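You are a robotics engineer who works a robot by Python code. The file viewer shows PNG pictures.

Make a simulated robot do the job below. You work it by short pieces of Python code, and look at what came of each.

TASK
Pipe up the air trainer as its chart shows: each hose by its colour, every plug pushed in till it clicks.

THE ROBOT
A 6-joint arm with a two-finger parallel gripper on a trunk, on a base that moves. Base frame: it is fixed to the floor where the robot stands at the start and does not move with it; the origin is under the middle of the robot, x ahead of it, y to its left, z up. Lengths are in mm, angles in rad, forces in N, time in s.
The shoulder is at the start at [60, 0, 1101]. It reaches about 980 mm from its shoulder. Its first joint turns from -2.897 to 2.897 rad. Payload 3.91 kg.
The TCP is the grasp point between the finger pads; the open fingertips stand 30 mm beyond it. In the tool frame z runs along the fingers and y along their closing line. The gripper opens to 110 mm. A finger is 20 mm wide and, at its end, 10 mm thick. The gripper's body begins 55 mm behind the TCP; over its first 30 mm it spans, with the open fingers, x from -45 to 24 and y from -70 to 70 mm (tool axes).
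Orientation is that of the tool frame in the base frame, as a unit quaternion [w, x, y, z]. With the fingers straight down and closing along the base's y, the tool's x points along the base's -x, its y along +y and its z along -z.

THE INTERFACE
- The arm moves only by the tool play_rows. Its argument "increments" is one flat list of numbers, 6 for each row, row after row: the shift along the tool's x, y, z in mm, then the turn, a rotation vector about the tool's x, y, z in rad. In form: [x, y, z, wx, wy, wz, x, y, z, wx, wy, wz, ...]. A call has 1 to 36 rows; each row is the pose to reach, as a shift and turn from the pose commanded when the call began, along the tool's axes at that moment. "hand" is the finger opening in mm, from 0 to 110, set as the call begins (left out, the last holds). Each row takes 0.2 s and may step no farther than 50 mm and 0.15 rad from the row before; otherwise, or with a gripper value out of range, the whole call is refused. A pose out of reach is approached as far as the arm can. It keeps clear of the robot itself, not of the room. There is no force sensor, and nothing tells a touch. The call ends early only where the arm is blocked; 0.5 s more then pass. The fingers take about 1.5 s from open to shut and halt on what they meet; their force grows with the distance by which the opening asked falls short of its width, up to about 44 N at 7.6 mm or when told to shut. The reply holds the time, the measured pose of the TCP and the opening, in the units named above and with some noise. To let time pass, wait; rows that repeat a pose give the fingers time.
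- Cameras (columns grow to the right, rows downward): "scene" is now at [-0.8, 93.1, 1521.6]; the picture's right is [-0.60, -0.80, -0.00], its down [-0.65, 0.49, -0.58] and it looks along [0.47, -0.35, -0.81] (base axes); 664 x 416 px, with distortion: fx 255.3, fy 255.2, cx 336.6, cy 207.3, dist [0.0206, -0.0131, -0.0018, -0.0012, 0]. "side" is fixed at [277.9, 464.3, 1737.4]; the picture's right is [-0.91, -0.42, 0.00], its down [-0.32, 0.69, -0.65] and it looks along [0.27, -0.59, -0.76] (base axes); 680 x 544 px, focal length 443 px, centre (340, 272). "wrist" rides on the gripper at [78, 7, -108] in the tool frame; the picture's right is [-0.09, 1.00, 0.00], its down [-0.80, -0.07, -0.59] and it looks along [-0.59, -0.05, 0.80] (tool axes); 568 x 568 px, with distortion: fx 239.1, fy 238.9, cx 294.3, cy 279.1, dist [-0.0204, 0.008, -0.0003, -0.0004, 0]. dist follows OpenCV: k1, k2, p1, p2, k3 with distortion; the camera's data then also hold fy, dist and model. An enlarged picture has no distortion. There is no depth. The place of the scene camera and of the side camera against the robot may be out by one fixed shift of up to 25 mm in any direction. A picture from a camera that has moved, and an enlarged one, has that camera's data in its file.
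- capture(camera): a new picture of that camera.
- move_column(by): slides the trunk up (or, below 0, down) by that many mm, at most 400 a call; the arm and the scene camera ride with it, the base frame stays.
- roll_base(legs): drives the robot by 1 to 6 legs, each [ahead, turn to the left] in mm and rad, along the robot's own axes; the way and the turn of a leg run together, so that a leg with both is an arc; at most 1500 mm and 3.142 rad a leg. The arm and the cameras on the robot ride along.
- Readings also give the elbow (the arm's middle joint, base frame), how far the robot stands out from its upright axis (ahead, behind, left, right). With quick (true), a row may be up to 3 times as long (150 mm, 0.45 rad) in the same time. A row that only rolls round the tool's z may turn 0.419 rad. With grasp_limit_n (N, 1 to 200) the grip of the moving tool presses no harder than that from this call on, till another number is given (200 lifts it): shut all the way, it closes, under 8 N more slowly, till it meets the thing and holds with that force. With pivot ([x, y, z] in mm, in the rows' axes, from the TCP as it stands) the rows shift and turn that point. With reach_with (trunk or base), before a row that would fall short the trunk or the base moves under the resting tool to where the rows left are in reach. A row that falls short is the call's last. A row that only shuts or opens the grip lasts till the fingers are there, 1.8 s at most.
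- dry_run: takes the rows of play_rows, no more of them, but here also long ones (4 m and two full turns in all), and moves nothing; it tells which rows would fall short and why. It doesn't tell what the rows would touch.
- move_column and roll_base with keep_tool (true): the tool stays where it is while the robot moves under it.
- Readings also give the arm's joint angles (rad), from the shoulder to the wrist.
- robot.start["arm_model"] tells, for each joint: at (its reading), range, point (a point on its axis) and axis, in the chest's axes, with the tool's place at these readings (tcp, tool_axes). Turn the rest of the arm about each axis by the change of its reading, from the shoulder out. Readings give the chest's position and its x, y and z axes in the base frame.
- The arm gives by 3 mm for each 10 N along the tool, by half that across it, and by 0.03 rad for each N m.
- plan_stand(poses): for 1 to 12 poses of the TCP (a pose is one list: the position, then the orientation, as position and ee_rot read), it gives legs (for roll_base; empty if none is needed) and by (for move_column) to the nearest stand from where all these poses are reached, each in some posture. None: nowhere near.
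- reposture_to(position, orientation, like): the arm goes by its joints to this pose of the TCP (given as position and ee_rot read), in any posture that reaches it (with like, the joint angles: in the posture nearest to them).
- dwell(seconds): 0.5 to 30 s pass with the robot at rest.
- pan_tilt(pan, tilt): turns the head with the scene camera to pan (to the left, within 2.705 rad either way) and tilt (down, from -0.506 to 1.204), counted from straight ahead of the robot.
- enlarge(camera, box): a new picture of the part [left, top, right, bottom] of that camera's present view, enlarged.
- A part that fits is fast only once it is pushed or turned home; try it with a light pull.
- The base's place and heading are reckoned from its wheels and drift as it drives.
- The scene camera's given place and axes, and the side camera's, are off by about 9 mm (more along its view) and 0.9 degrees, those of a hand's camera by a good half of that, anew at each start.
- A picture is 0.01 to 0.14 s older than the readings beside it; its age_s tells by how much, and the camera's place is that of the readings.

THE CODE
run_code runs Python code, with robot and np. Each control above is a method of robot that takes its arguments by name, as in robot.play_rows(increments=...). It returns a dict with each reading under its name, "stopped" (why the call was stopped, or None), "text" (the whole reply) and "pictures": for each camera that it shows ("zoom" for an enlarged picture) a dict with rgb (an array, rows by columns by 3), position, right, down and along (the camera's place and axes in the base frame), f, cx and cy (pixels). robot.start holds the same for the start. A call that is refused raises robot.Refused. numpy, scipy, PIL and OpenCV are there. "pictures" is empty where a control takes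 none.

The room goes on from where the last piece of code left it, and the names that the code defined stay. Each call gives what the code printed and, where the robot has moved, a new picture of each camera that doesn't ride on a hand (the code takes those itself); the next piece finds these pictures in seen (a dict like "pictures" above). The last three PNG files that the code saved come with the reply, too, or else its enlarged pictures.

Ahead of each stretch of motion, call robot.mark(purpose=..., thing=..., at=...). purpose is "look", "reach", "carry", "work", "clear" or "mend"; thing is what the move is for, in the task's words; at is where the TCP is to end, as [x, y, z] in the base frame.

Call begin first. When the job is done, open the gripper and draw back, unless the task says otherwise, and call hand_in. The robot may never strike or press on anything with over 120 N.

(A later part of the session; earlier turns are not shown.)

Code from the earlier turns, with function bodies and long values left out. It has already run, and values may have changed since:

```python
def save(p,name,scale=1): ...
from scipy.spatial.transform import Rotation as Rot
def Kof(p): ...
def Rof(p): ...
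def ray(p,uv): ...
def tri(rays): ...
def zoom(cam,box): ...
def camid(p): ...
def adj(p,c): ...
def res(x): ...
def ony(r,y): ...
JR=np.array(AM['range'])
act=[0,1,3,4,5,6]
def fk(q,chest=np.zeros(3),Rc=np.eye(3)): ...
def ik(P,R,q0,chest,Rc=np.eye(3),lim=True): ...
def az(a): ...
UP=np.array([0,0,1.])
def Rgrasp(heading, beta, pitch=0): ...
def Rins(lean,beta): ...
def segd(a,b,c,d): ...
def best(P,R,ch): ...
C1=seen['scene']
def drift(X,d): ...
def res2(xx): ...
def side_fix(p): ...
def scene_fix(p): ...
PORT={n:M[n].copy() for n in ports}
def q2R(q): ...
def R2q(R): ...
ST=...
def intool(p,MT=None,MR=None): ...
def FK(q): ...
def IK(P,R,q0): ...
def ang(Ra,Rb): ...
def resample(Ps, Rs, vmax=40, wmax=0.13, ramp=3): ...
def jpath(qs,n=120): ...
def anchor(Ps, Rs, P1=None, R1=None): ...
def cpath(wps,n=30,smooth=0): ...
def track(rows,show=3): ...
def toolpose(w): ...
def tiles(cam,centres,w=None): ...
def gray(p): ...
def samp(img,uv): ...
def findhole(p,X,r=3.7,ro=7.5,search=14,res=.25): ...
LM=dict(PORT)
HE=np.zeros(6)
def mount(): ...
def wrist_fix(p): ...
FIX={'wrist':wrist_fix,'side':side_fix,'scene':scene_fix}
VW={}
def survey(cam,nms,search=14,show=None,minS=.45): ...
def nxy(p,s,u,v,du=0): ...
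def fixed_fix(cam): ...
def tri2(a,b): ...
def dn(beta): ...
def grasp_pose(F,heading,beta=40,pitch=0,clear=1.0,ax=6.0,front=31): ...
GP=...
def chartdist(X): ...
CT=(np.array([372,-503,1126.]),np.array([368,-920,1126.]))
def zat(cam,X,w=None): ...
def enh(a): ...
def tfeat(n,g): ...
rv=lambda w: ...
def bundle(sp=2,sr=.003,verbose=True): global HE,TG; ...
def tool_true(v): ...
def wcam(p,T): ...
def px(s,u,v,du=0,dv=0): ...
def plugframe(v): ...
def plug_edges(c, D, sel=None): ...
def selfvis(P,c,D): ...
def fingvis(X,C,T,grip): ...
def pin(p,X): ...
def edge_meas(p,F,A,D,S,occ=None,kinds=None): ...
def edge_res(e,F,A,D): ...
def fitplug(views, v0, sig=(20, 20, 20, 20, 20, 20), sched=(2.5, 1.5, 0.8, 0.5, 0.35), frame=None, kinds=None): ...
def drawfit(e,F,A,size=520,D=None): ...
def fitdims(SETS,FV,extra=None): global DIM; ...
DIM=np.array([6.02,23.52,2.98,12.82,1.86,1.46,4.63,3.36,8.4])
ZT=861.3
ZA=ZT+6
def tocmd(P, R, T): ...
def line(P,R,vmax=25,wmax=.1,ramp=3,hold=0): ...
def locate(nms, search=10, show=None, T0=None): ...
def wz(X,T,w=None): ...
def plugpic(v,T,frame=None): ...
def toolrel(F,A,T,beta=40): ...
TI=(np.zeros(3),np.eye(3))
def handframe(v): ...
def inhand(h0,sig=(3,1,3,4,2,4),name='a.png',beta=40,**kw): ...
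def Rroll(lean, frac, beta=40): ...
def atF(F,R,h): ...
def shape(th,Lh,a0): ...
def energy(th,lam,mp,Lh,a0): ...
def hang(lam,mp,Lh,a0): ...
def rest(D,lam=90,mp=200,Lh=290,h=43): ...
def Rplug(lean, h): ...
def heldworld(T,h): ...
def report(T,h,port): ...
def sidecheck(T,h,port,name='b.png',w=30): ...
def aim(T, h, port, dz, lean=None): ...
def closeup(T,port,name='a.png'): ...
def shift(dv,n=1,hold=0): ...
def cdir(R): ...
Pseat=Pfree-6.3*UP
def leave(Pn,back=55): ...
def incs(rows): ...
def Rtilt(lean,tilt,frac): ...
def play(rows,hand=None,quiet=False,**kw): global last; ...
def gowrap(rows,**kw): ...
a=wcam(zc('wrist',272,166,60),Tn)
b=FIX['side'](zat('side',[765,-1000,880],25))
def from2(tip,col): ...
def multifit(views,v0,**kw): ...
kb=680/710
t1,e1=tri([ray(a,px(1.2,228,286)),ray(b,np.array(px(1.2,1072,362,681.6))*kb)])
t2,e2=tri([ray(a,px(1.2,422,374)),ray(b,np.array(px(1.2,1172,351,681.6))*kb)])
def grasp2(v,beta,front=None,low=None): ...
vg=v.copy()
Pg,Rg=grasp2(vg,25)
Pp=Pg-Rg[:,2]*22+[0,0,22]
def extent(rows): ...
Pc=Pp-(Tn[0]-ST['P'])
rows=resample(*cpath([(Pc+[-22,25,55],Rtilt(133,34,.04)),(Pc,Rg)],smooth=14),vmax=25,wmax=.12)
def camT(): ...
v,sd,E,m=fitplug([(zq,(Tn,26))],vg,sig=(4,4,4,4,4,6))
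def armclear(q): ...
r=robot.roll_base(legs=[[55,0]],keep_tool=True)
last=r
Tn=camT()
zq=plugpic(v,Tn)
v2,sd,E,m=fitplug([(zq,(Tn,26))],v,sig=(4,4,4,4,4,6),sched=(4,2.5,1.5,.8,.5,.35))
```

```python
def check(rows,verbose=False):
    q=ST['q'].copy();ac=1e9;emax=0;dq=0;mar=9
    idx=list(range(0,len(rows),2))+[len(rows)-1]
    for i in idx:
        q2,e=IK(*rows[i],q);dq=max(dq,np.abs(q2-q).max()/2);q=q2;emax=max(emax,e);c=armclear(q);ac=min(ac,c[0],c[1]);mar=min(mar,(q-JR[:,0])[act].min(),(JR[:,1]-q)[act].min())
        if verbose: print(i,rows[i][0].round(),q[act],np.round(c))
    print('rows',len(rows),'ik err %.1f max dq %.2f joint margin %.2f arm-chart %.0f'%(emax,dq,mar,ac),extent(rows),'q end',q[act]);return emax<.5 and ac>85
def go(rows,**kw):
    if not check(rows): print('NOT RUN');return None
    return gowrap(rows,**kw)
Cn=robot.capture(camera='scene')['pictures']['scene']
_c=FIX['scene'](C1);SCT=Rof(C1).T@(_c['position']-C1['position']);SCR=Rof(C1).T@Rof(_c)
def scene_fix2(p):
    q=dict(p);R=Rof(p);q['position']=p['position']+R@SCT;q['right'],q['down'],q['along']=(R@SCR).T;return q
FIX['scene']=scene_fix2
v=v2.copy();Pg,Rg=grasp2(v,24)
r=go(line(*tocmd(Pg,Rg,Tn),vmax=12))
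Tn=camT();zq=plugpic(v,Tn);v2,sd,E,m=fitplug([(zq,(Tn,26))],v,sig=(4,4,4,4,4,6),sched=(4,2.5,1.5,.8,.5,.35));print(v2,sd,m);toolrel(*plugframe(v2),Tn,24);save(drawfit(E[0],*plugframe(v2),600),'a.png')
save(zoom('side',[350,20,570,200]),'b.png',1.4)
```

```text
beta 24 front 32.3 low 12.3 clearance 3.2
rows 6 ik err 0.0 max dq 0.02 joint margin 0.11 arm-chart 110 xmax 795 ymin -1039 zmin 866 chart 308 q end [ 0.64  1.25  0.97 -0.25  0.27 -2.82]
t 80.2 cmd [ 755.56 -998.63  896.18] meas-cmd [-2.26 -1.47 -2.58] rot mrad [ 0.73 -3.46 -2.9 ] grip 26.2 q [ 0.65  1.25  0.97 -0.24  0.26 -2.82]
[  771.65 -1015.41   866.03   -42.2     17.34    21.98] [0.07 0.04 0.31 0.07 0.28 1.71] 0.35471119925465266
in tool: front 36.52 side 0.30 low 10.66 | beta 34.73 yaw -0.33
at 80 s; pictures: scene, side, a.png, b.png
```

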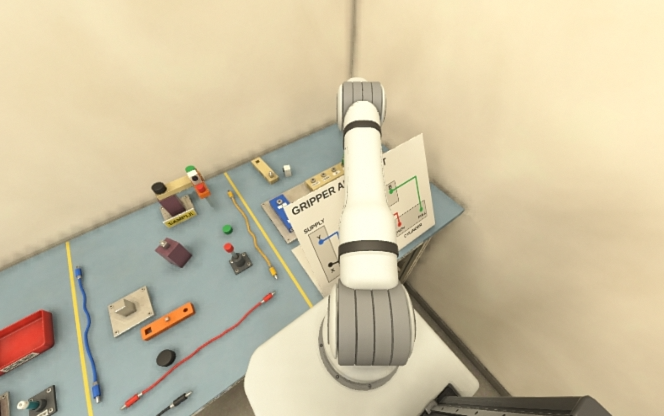

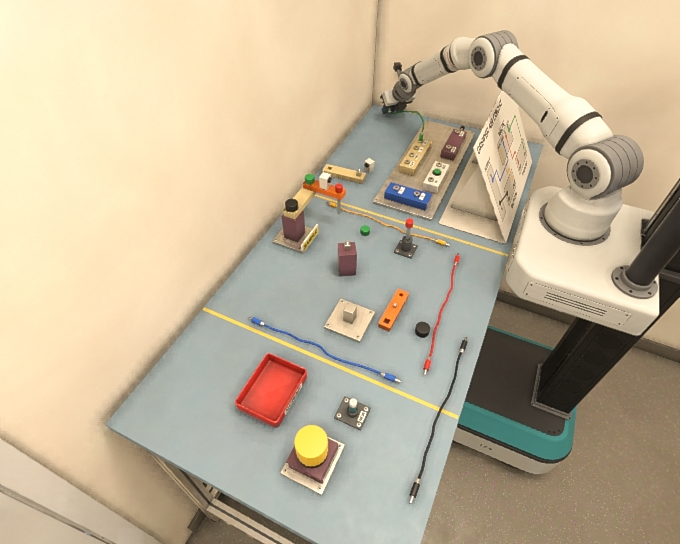

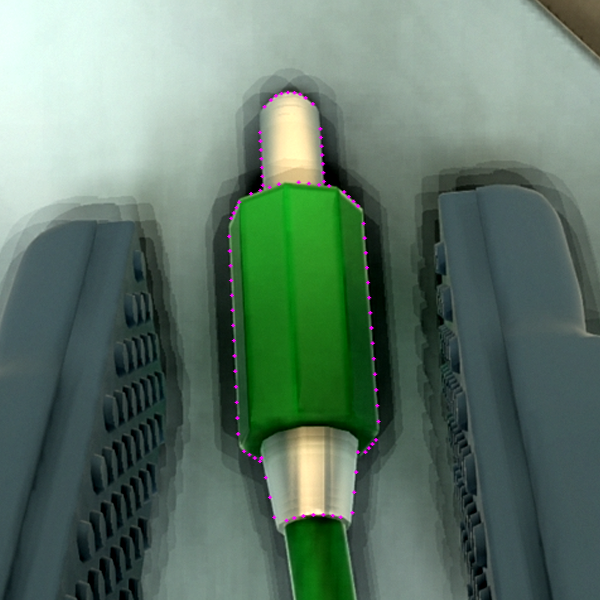

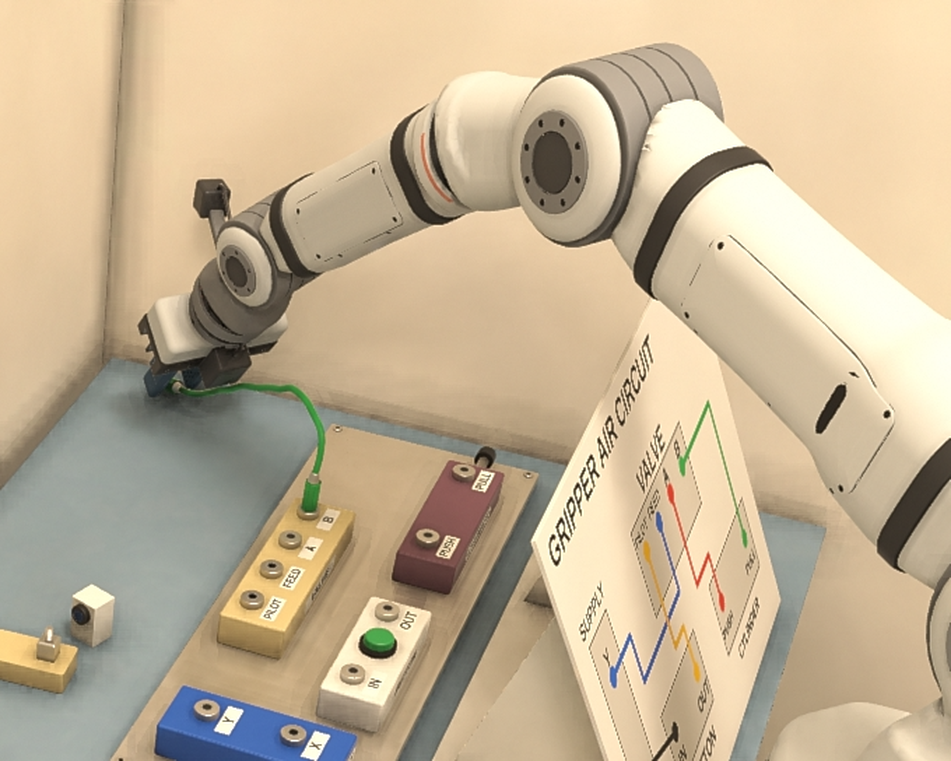

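```python
r=play([(ST['P'],ST['R'])],hand=0)
def tohand(v,T):
    F,A=plugframe(v);f=T[1].T@(F-T[0]);a=T[1].T@A;h=np.r_[f,np.degrees(np.arctan2(a[0,0],a[2,0])),np.degrees(np.arcsin(a[1,0])),0]
    B=handframe(h)[1];h[5]=(np.degrees(np.arctan2(a[:,1]@B[:,2],a[:,1]@B[:,1]))+22.5)%45-22.5;return h
h0=tohand(v2,Tn);h0[1]=0;print(h0)
def inhand2(h0,name='a.png',rolls=(-15,0,15),**kw):
    z=plugpic(h0,TI,handframe);out=[]
    for ro in rolls:
        h=np.array(h0);h[5]=ro;out.append(fitplug([(z,(TI,last['grip_width']))],h,**{'sig':(3,1,3,4,2,10),'frame':handframe,**kw}))
    for o in out: print('  ',o[0],'%.2f'%o[3])
    h,sd,E,m=min(out,key=lambda o:o[3]);toolrel(*handframe(h),TI,h[3]);save(drawfit(E[0],*handframe(h),700),name);return h,z
H,zh0=inhand2(h0)
```

```text
t 80.9 cmd [ 755.56 -998.63  896.18] meas-cmd [-1.96 -1.47 -2.08] rot mrad [ 3.18 -2.38 -2.54] grip 11.7 q [ 0.65  1.25  0.97 -0.24  0.27 -2.82]
[ 5.11  0.   37.69 34.73 -0.33 21.71]
   [  4.75  -0.01  38.55  35.62  -0.11 -23.56] 0.31
   [ 5.02  0.03 37.97 35.12 -0.16  5.17] 0.45
   [ 4.78 -0.01 38.49 35.57 -0.11 20.76] 0.32
in tool: front 34.11 side -0.01 low 18.59 | beta 35.62 yaw -0.11
at 81 s; pictures: scene, side, a.png
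```

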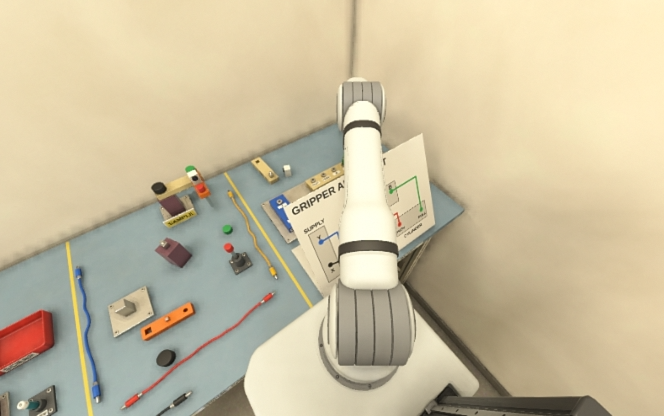

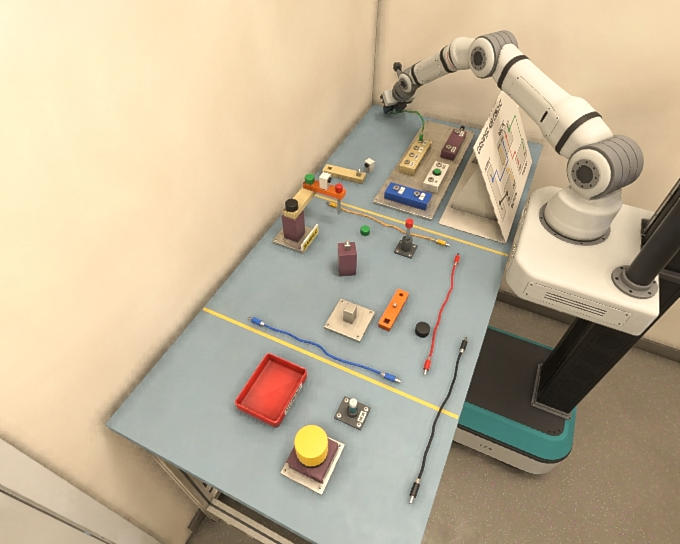

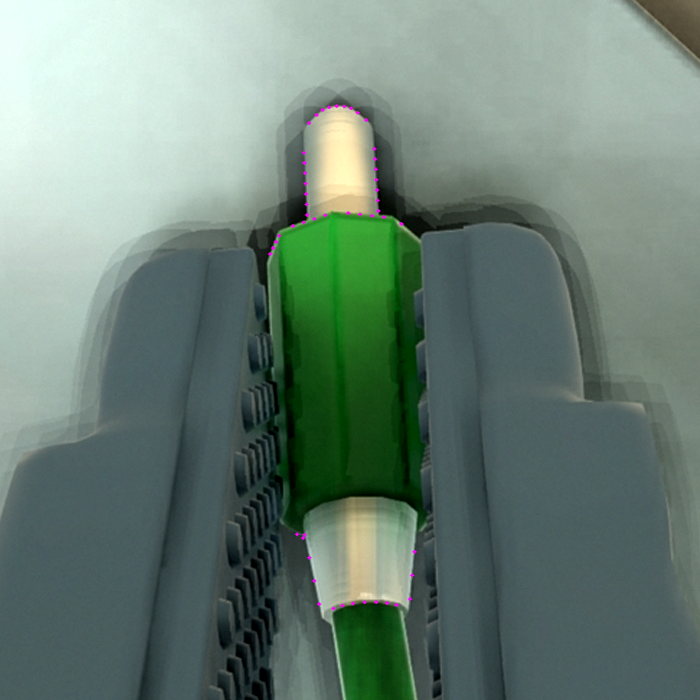

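```python
be=H[3];off=np.array([-2,-1,-2.])
F0=ST['P']+ST['R']@H[:3]
wps=[(ST['P']+[-18,18,62],ST['R']),atF((690,-975,985),Rtilt(122,38,.3),H),atF((590,-975,1000),Rtilt(104,36,.65),H),atF((495,-938,975),Rplug(92,H)@rv([0,0,-.12]),H),atF(PORT['PULL']+[0,0,12.8+15]-off,Rplug(90,H),H)]
rows=resample(*cpath(wps,smooth=14),vmax=28,wmax=.14,ramp=3)
print([round(np.linalg.norm(P+R@(H[:3]-32*handframe(H)[1][:,0])-PORT['B']-[0,0,32])) for P,R in rows])
robot.mark(purpose='carry',thing='green plug to cylinder PULL',at=[float(x) for x in rows[-1][0]])
r=go(rows)
save(zoom('side',[350,40,530,190]),'b.png',1.4)
Wv=robot.capture(camera='wrist')['pictures']['wrist'];save(Wv,'a.png',1.5)
```

```text
[249, 239, 225, 215, 207, 201, 195, 190, 186, 182, 179, 176, 173, 171, 170, 168, 168, 167, 166, 164, 163, 162, 160, 159, 157, 156, 155, 155, 154, 152, 147, 145]
rows 32 ik err 0.0 max dq 0.26 joint margin 0.18 arm-chart 106 xmax 793 ymin -1036 zmin 875 chart 69 q end [ 0.65  0.7   1.96 -1.42  0.49  2.22]
t 87.8 cmd [ 484.62 -908.61  968.55] meas-cmd [-4.02 -0.69 -1.85] rot mrad [ 2.31  0.16 -0.91] grip 11.7 q [ 0.66  0.7   1.96 -1.44  0.48  2.23]
at 88 s; pictures: scene, side, b.png, a.png
```

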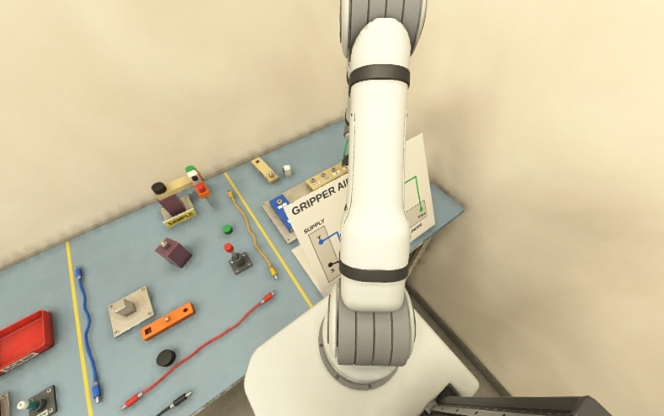

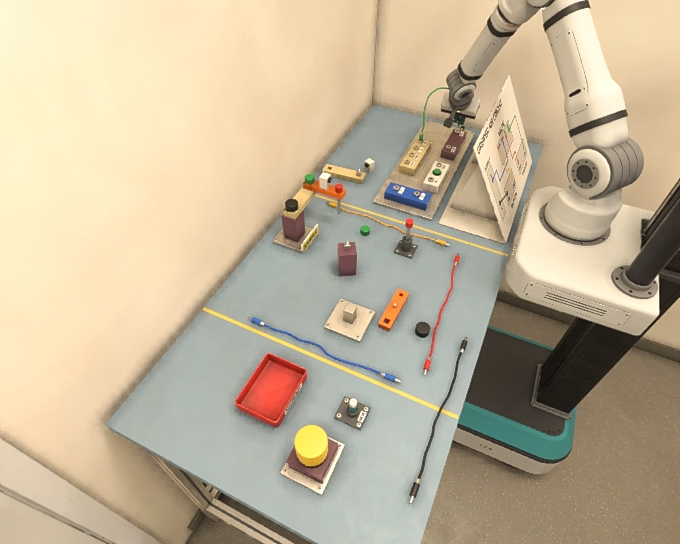

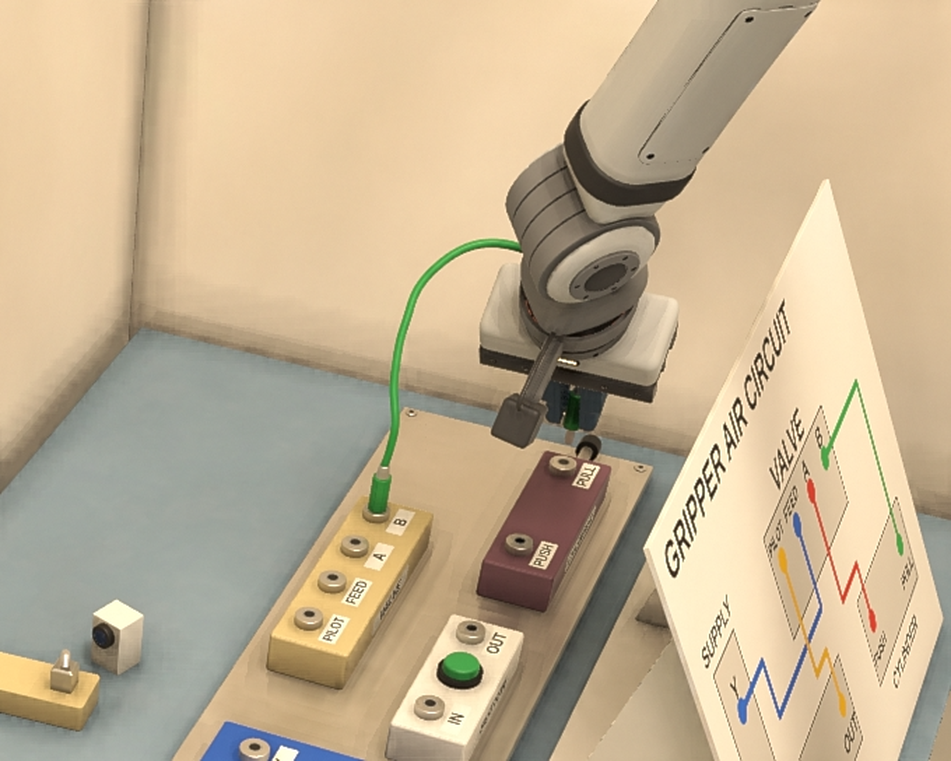

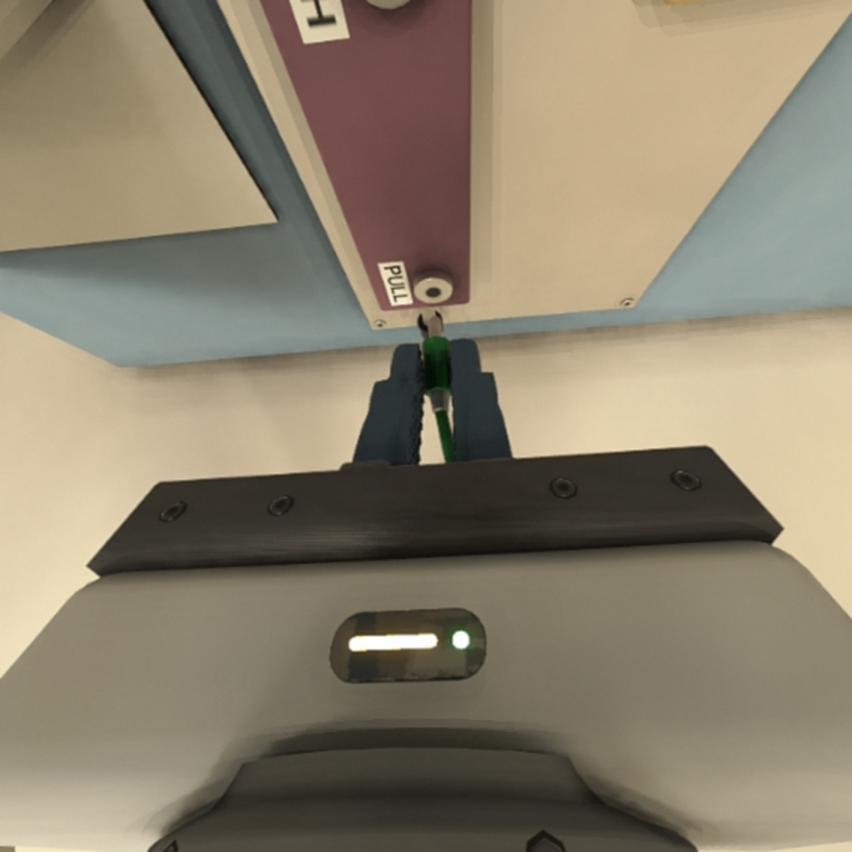

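```python
Tn=locate(['PULL','ts3','ts4'],search=9,show='c.png')
bundle(verbose=False);Tn=tool_true(list(VW)[-1]);print(HE*[1,1,1,1e3,1e3,1e3],PORT['PULL'],PORT['B'],LM['ts4'],Tn[0]-ST['P'])
H2,zh1=inhand2(H,rolls=(21,),sig=(1.5,1,1.5,2,1,3))
tip=report(Tn,H,'PULL');tip=report(Tn,H2,'PULL');z=sidecheck(Tn,H2,'PULL')
```

```text
PULL [-2.52 -1.82  0.  ] r3.68 S0.98 sd0.05 
ts3 [-2.74 -1.77  0.  ] r1.78 S0.98 sd0.07 
ts4 [-2.42 -1.62  0.  ] r1.78 S0.97 sd0.07 
locate 3 corr [ 2.53  2.13  0.21 -0.56  0.25  0.36] rms 0.07 true-cmd [-1.88  0.41 -2.01] [ 1.56 -1.47 -0.01]
[-6.66  1.1   0.76  1.27 -5.29  3.3 ] [ 481.18 -928.82  904.96] [ 577.74 -821.56  904.92] [  438.73 -1001.45   872.21] [-3.37 -0.53 -1.87]
   [ 4.47 -0.18 39.32 36.96 -0.58 16.25] 0.37
in tool: front 34.11 side -0.18 low 20.07 | beta 36.96 yaw -0.58
tip - PULL [ 0.17  1.16 14.76] axis [  0.07   0.09 -57.3 ]
tip - PULL [-0.11  0.79 14.3 ] axis [ -0.39   1.43 -57.28]
at 88 s; pictures: c.png, a.png, b.png
```

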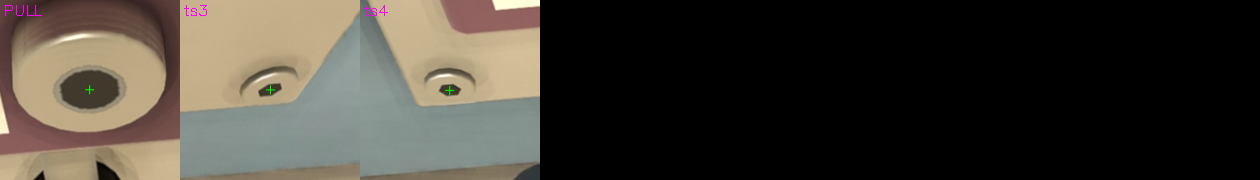

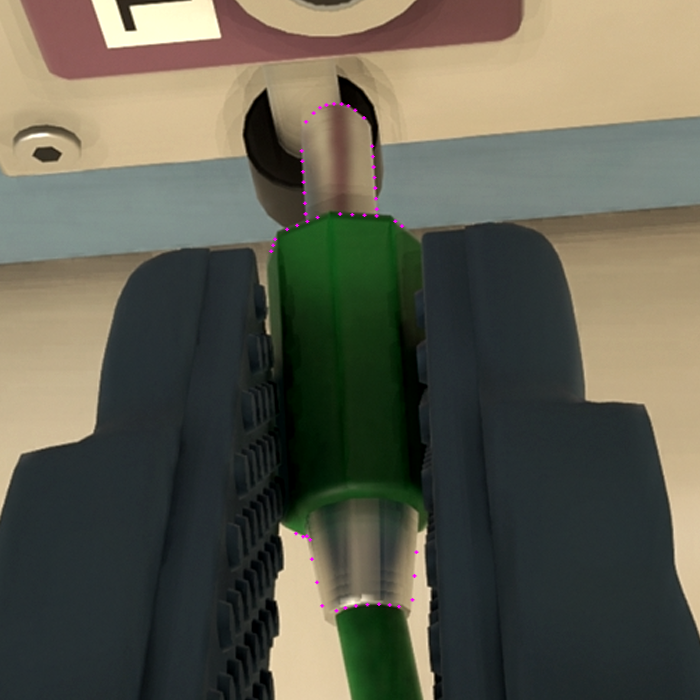

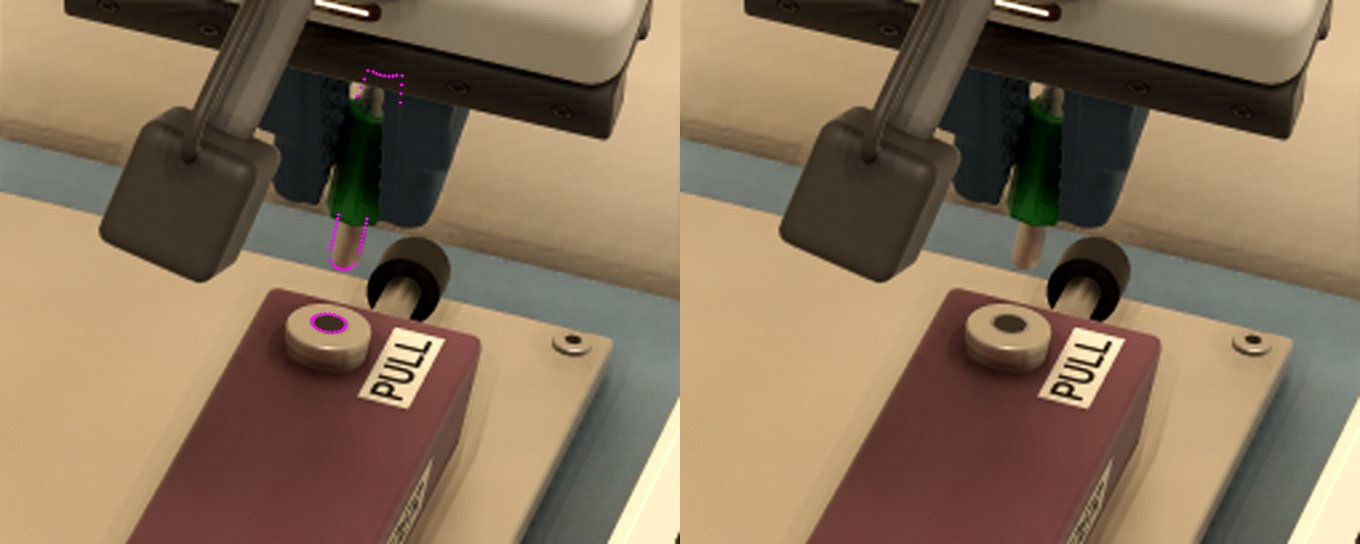

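```python
import io,contextlib
def qlocate(nms,search=9,show=None):
    f=io.StringIO()
    with contextlib.redirect_stdout(f): T=locate(nms,search=search,show=show)
    L=f.getvalue().strip().split('\n');print(L[-1],'| rej',[l.split()[0] for l in L if 'REJ' in l]);return T
def mouth(port,nms):
    global Tn
    robot.mark(purpose='work',thing=WHAT,at=[float(x) for x in aim(Tn,H,port,-12.7)[0]])
    play(line(*aim(Tn,H,port,4),vmax=6,ramp=2),quiet=True)
    Tn=qlocate(nms);return report(Tn,H,port)-PORT[port]
def halfway(port,nms):
    global Tn,OFFS
    OFFS=Tn[0]-ST['P'];dz0=(heldworld(Tn,H)[0]-PORT[port])[2]-DIM[3]
    play([aim(Tn,H,port,dz) for dz in(min(dz0-.8,2.6),1.0,-1,-3,-5,-6.5)],quiet=True)
    Tn=qlocate([n for n in nms if n!=port]);t=report(Tn,H,port)-PORT[port];closeup(Tn,port);return t
H=H2.copy();H[3]=36.4;H[5]=21;H[:3]=H2[:3]+[.12,0,-.25]
WHAT='green plug into cylinder PULL';NM=['PULL','ts3','ts4']
e=mouth('PULL',NM)
if np.hypot(*e[:2])<2.5: e=halfway('PULL',NM)
z=sidecheck(Tn,H,'PULL')
```

```text
locate 3 corr [ 1.82  0.53 -0.5   0.79  0.24 -0.8 ] rms 0.05 true-cmd [-2.31 -1.02 -1.94] [0.87 1.72 1.31] | rej []
tip - PULL [ 0.96 -0.52  3.95] axis [ -0.17  -0.04 -57.3 ]
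locate 2 corr [ 2.23 -0.43 -0.27 -0.03 -0.69  0.61] rms 0.03 true-cmd [-2.54 -0.58  0.15] [-8.99 -2.76  0.37] | rej []
tip - PULL [-0.04 -0.02 -4.22] axis [  0.26  -0.56 -57.3 ]
at 90 s; pictures: scene, side, a.png, b.png
```

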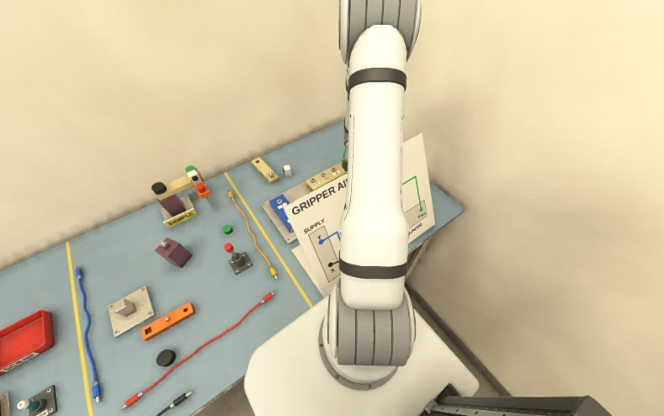

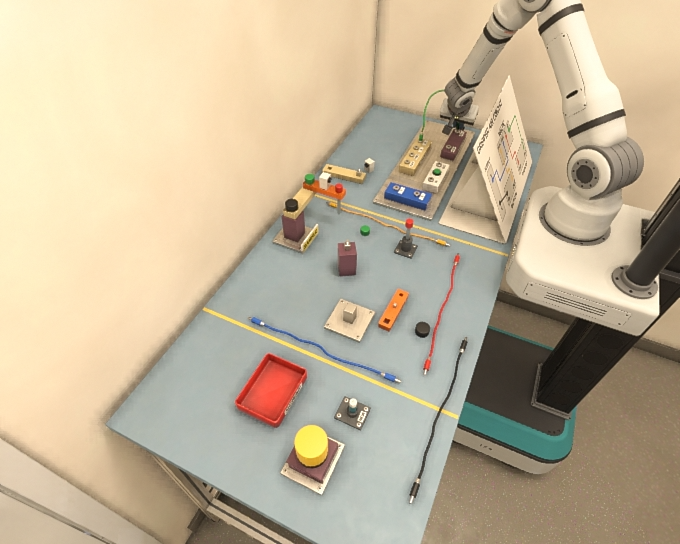

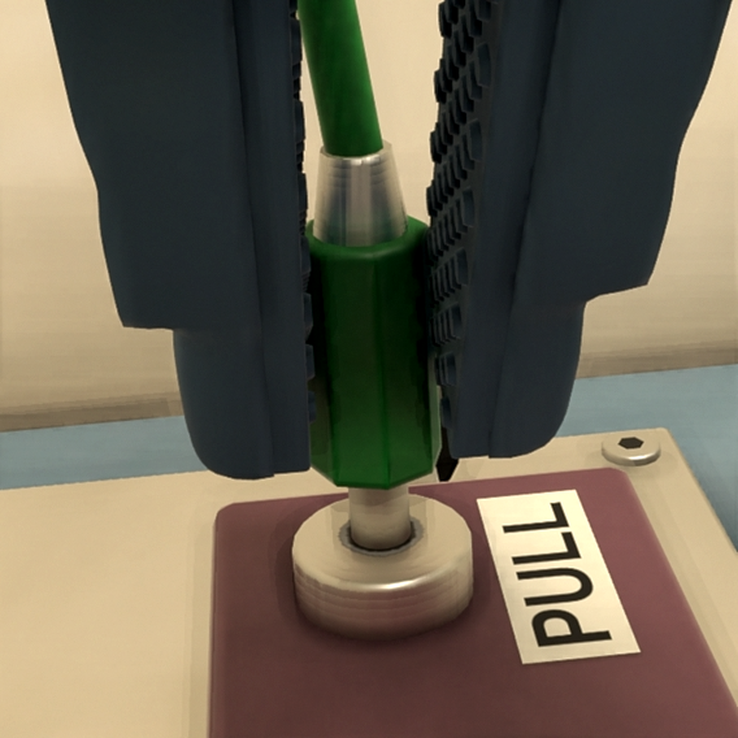

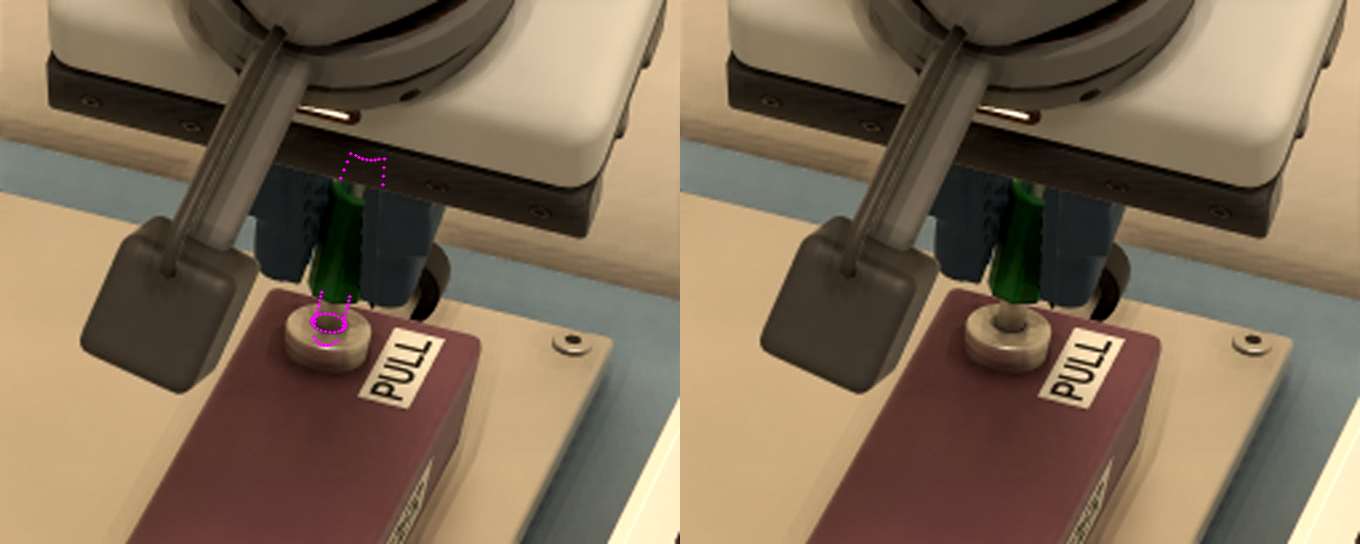

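```python
def press(port,nms,over=6.5):
    global Tn,Pseat,Rseat
    cd=cdir(ST['R'])[0];Pseat=ST['P']-6.2*UP;Rseat=ST['R']
    play([(Pseat+v,Rseat) for v in(3.7*UP-.3*cd,1.5*UP-1*cd,-2*cd,-4*cd,-(over-.7)*cd,-over*cd)],quiet=True)
    Tn=qlocate([n for n in nms if n!=port]);t=report(Tn,H,port)-PORT[port];print('press force about %.0f N'%((Tn[0]-ST['P']-OFFS)[2]/cdir(ST['R'])[1]));return t,closeup(Tn,port,'b.png')
def pull(port,nms,up=3.0):
    global Tn
    cd=cdir(ST['R'])[0]
    play([(Pseat+v,Rseat) for v in(-2.5*cd,1*cd,up*cd)],quiet=True)
    Tn=qlocate([n for n in nms if n!=port]);t=report(Tn,H,port)-PORT[port];print('pull force about %.0f N'%(-(Tn[0]-ST['P']-OFFS)[2]/cdir(ST['R'])[1]));return t,closeup(Tn,port,'c.png')
t1,za1=press('PULL',NM)
if t1[2]<-12.0: t2,za2=pull('PULL',NM)
```

```text
locate 2 corr [-0.    0.86 -0.44  0.37 -1.64 -0.62] rms 0.05 true-cmd [-2.87  1.12  4.04] [-9.97 -5.81  1.91] | rej []
tip - PULL [ -0.16  -0.25 -13.01] axis [  0.43  -0.62 -57.3 ]
press force about 24 N
locate 2 corr [ 0.83 -0.63  0.48 -0.33  0.78  0.79] rms 0.04 true-cmd [-2.53 -2.04 -5.04] [ 1.21 -1.12  1.34] | rej []
tip - PULL [ -0.1   -0.14 -12.81] axis [  0.16   0.02 -57.3 ]
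pull force about 13 N
at 92 s; pictures: scene, side, b.png, c.png
```

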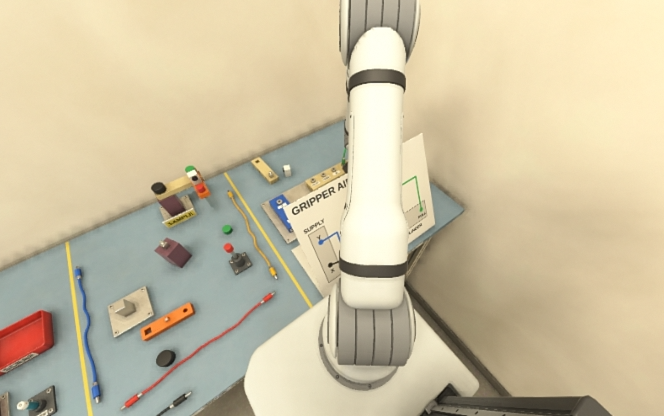

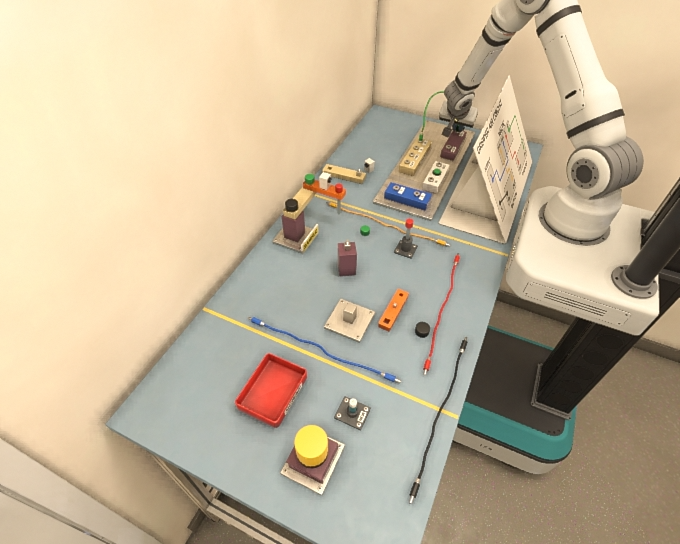

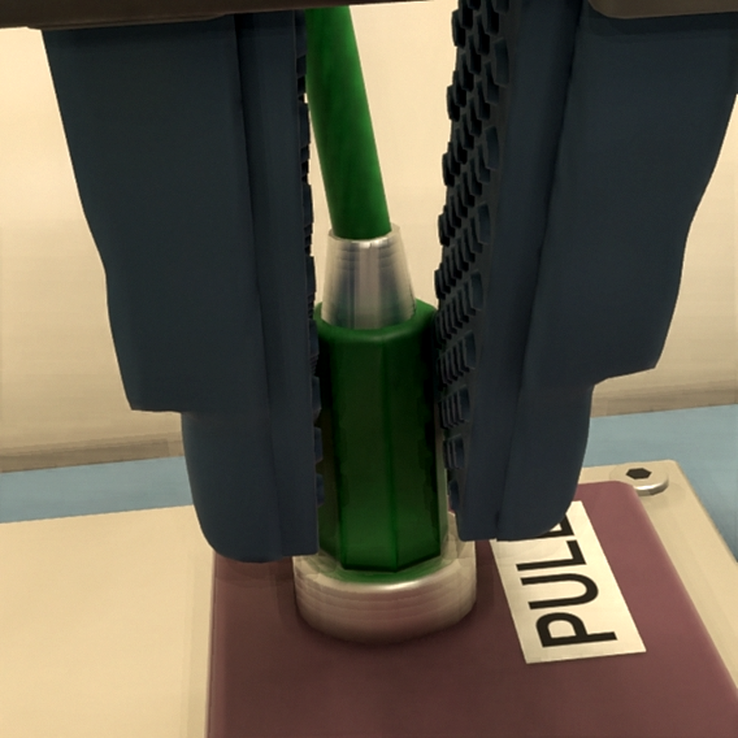

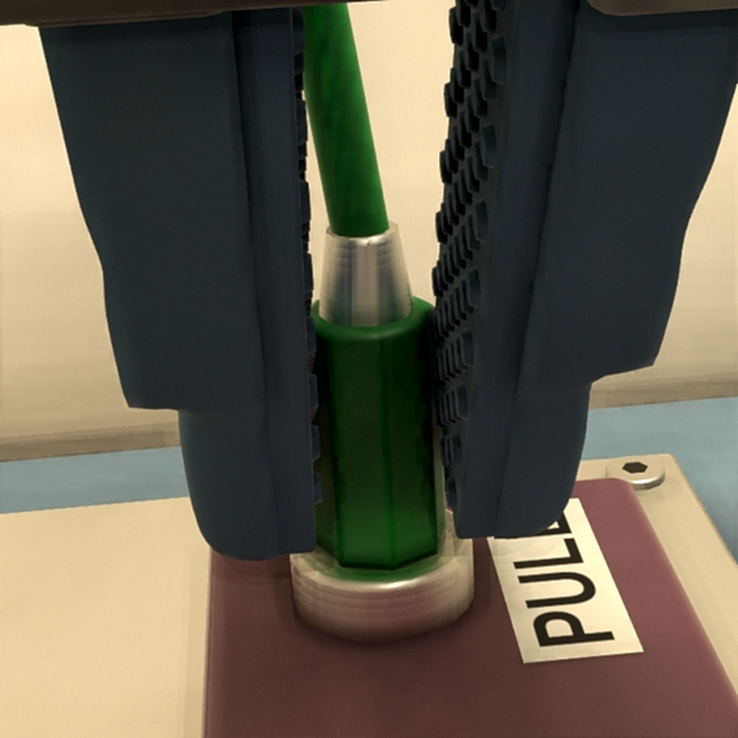

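```python
def release(what,hand=28):
    robot.mark(purpose='clear',thing=what,at=[float(x) for x in Pseat-Rseat[:,2]*55])
    play([(Pseat,Rseat)],hand=hand,quiet=True)
GP=np.array([[x,y,z] for x in(-24,24) for y in(-62,-30,0,30,62) for z in(-55,-80,-105)]+[[-47,y,z] for y in(-18,18) for z in(-72,-110)]+[[x,y,z] for x in(58,98) for y in(-10,26) for z in(-95,-140)]+[[x,y,30] for x in(-10,10) for y in(-24,24)]+[[42*np.cos(t),42*np.sin(t),z] for t in np.arange(8)*np.pi/4 for z in(-130,-170,-205)],float)
vg=np.array([325.3,-389.3,ZA+.3,-85.7,0,0]);ZT=861.6;ZA=ZT+6
Pg,Rg=grasp_pose(vg[:3],vg[3]);Pp=Pg+[0,6,45]
P0,R0_=ST['P'],ST['R'];ST['P']=Pseat
wps=[(Pseat-Rseat[:,2]*50+[0,10,0],Rseat),(np.array([500,-760,1035.]),Rtilt(88,37,1)),(np.array([505,-560,1085.]),Rtilt(90,40,.75)),(np.array([400,-385,1075.]),Rtilt(93,46,.25)),(Pp+[6,8,40],Rtilt(94.3,50,.03)),(Pp,Rg)]
rows=resample(*cpath(wps,smooth=14),vmax=40,wmax=.14,ramp=3);ok=check(rows);ST['P']=P0
if ok:
    release('green plug in cylinder PULL')
    robot.mark(purpose='reach',thing='red hose plug',at=[float(x) for x in Pg])
    r=gowrap(rows)
    Tn=qlocate(['j1','j2','j3','ts1','X'])
    zq=plugpic(vg,Tn);v,sd,E,m=fitplug([(zq,(Tn,28))],vg,sig=(5,5,1,5,.5,3),sched=(4,2.5,1.5,.8,.5,.35));print(v,sd,m);save(drawfit(E[0],*plugframe(v),500),'a.png')
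```

```text
rows 30 ik err 0.0 max dq 0.11 joint margin 0.26 arm-chart 96 xmax 571 ymin -925 zmin 908 chart 60 q end [-0.93  0.74  2.31 -0.66  0.95 -0.08]
t 99.5 cmd [ 322.98 -352.39  934.54] meas-cmd [-2.38 -2.31 -2.84] rot mrad [-2.74  0.3   2.8 ] grip 28.5 q [-0.93  0.75  2.32 -0.67  0.93 -0.06]
locate 5 corr [ 0.17 -1.46  0.89  1.15 -0.6  -0.7 ] rms 0.18 true-cmd [-2.72 -0.81 -2.66] [-0.47  0.77  1.69] | rej []
[ 326.05 -388.99  867.64  -85.81   -0.19    0.17] [0.03 0.13 0.31 0.08 0.32 0.63] 0.36192447218748575
at 100 s; pictures: scene, side, a.png
```

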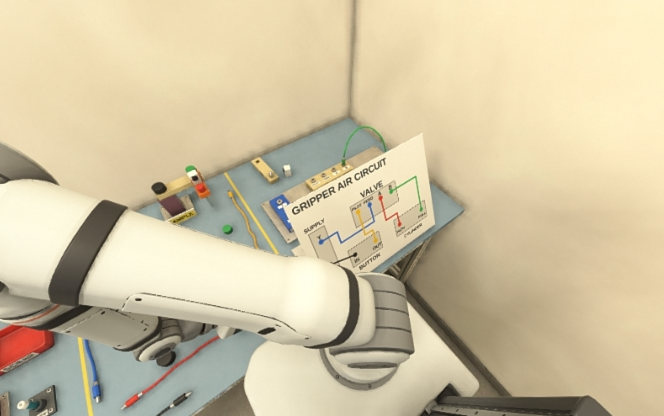

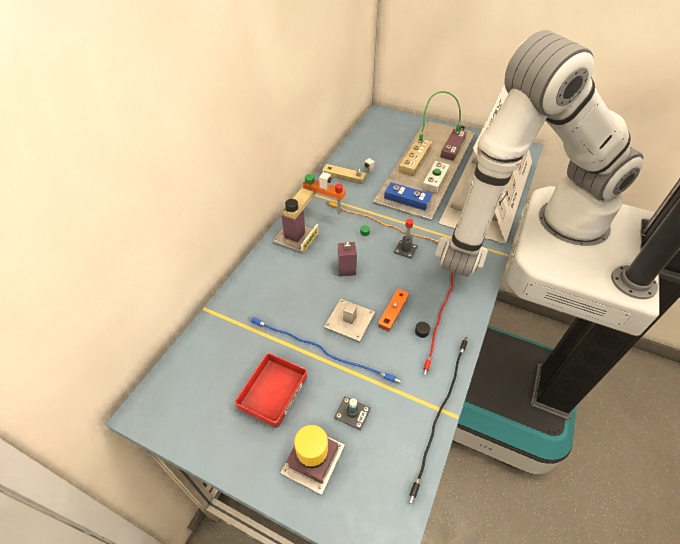

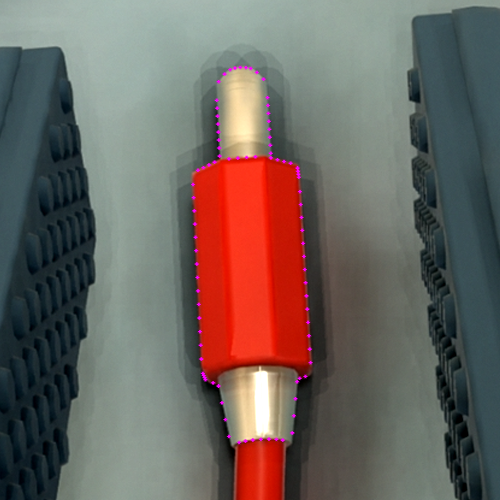

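```python
def pick_flat(v,nms,beta=40,hand=28):
    global Tn,H
    Pg,Rg=grasp_pose(v[:3],v[3],beta,clear=1.9)
    rows=line(*tocmd(Pg,Rg,Tn),vmax=16)
    if go(rows) is None: return
    Tn=qlocate(nms) if nms else camT()
    zq=plugpic(v,Tn);v2,sd,E,m=fitplug([(zq,(Tn,hand))],v,sig=(5,5,5,5,.5,3),sched=(4,2.5,1.5,.8,.5,.35));print(v2,m);toolrel(*plugframe(v2),Tn,beta)
    save(drawfit(E[0],*plugframe(v2),500),'b.png')
    Pg,Rg=grasp_pose(v2[:3],v2[3],beta,clear=1.0,front=31.7);print('last step',Pg-Tn[0])
    if np.linalg.norm(Pg-Tn[0])>4 or m>.7: print('CHECK');return
    P,R=tocmd(Pg,Rg,Tn);play([(P,R),(P,R)],hand=0)
    d,n=dn(beta);H,_=inhand2(np.r_[31*d+(n@[-10,0,30]-5)*n,beta,0,0],rolls=(0,),sig=(3,1,3,.7,2,3))
pick_flat(v,['j1','j2','j3','ts1','X'])
```

```text
rows 5 ik err 0.0 max dq 0.03 joint margin 0.26 arm-chart 260 xmax 386 ymin -388 zmin 866 chart 126 q end [-0.91  0.85  2.28 -0.72  0.88 -0.  ]
t 100.9 cmd [ 326.51 -357.26  893.15] meas-cmd [-2.01  0.06 -2.55] rot mrad [ 1.3  -0.65  5.78] grip 28.5 q [-0.92  0.86  2.28 -0.73  0.87  0.01]
locate 4 corr [-0.65 -0.63  0.19 -0.92 -0.38 -0.72] rms 0.14 true-cmd [-2.71  0.22 -1.84] [ 0.24 -1.24  4.62] | rej []
[ 325.99 -388.95  867.49  -85.78   -0.23    0.52] 0.3984991244421775
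in tool: front 31.99 side 0.28 low 23.79 | beta 40.26 yaw 0.13
last step [-0.14 -0.29 -1.87]
t 101.6 cmd [ 326.37 -357.55  891.28] meas-cmd [-3.27 -0.35 -2.78] rot mrad [-0.56 -2.4  -4.59] grip 11.0 q [-0.91  0.87  2.28 -0.72  0.87  0.01]
   [ 3.38 -0.04 38.17 40.27 -0.22 -1.65] 0.24
in tool: front 31.31 side -0.04 low 22.09 | beta 40.27 yaw -0.22
at 102 s; pictures: scene, side, b.png, a.png
```

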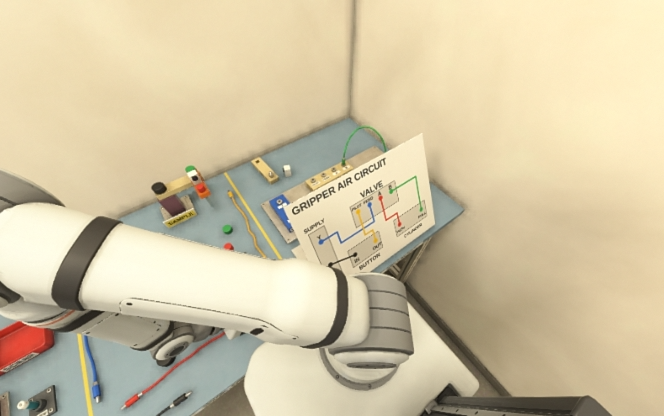

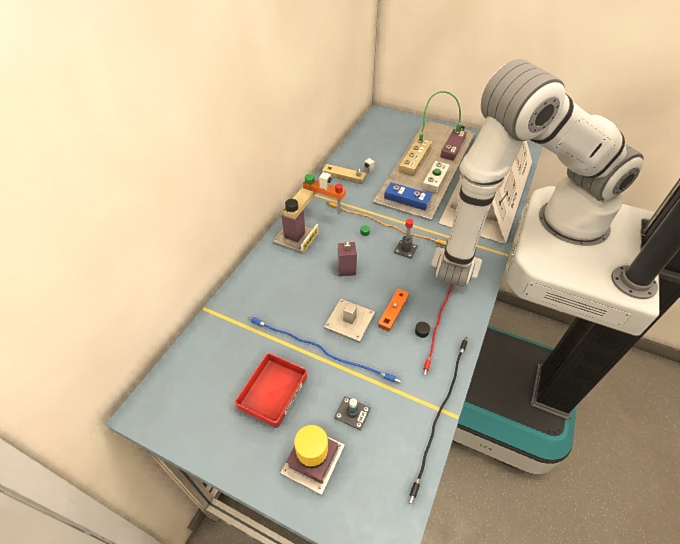

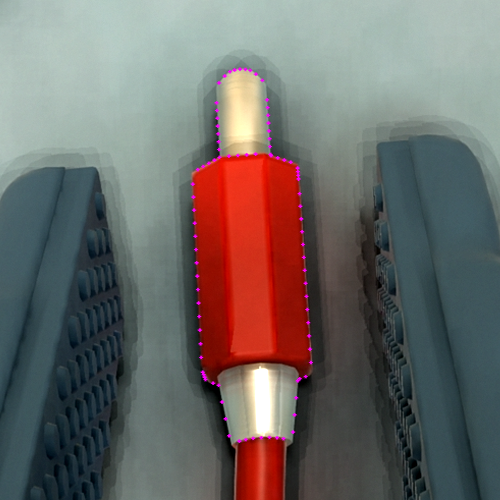

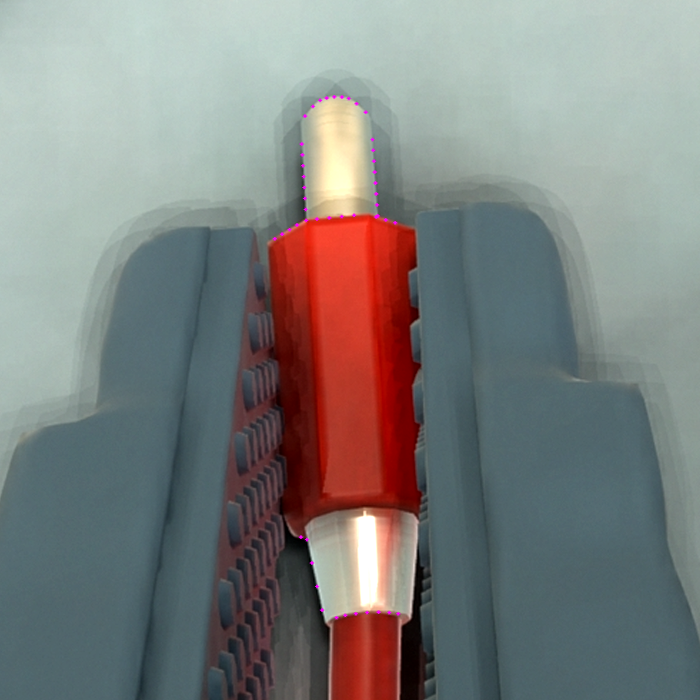

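```python
wps=[(ST['P']+[0,10,60],ST['R']),atF((315,-270,1080),Rtilt(92,44,.04),H),atF((335,-235,1265),Rtilt(90,34,.28),H),atF((460,-430,1275),Rtilt(92,36,.68),H),atF((560,-660,1160),Rtilt(95,40,.96),H),atF((565,-695,1055),Rplug(95,H),H)]
rows=resample(*cpath(wps,smooth=16),vmax=40,wmax=.13,ramp=4)
robot.mark(purpose='carry',thing='red hose',at=[float(x) for x in rows[-1][0]])
r=go(rows)
zs=FIX['side'](zoom('side',[330,40,510,200]));save(zs,'b.png',1.4)
Wv=wrist_fix(robot.capture(camera='wrist')['pictures']['wrist']);save(Wv,'a.png',1.3)
```

```text
rows 34 ik err 0.0 max dq 0.12 joint margin 0.27 arm-chart 210 xmax 623 ymin -702 zmin 874 chart 124 q end [ 0.12  0.43  2.04 -1.04  0.83  2.17]
t 108.8 cmd [ 562.99 -673.   1086.31] meas-cmd [-3.09 -1.3  -3.21] rot mrad [ 1.78  1.15 -0.35] grip 10.9 q [ 0.12  0.43  2.05 -1.04  0.82  2.18]
at 109 s; pictures: scene, side, b.png, a.png
```

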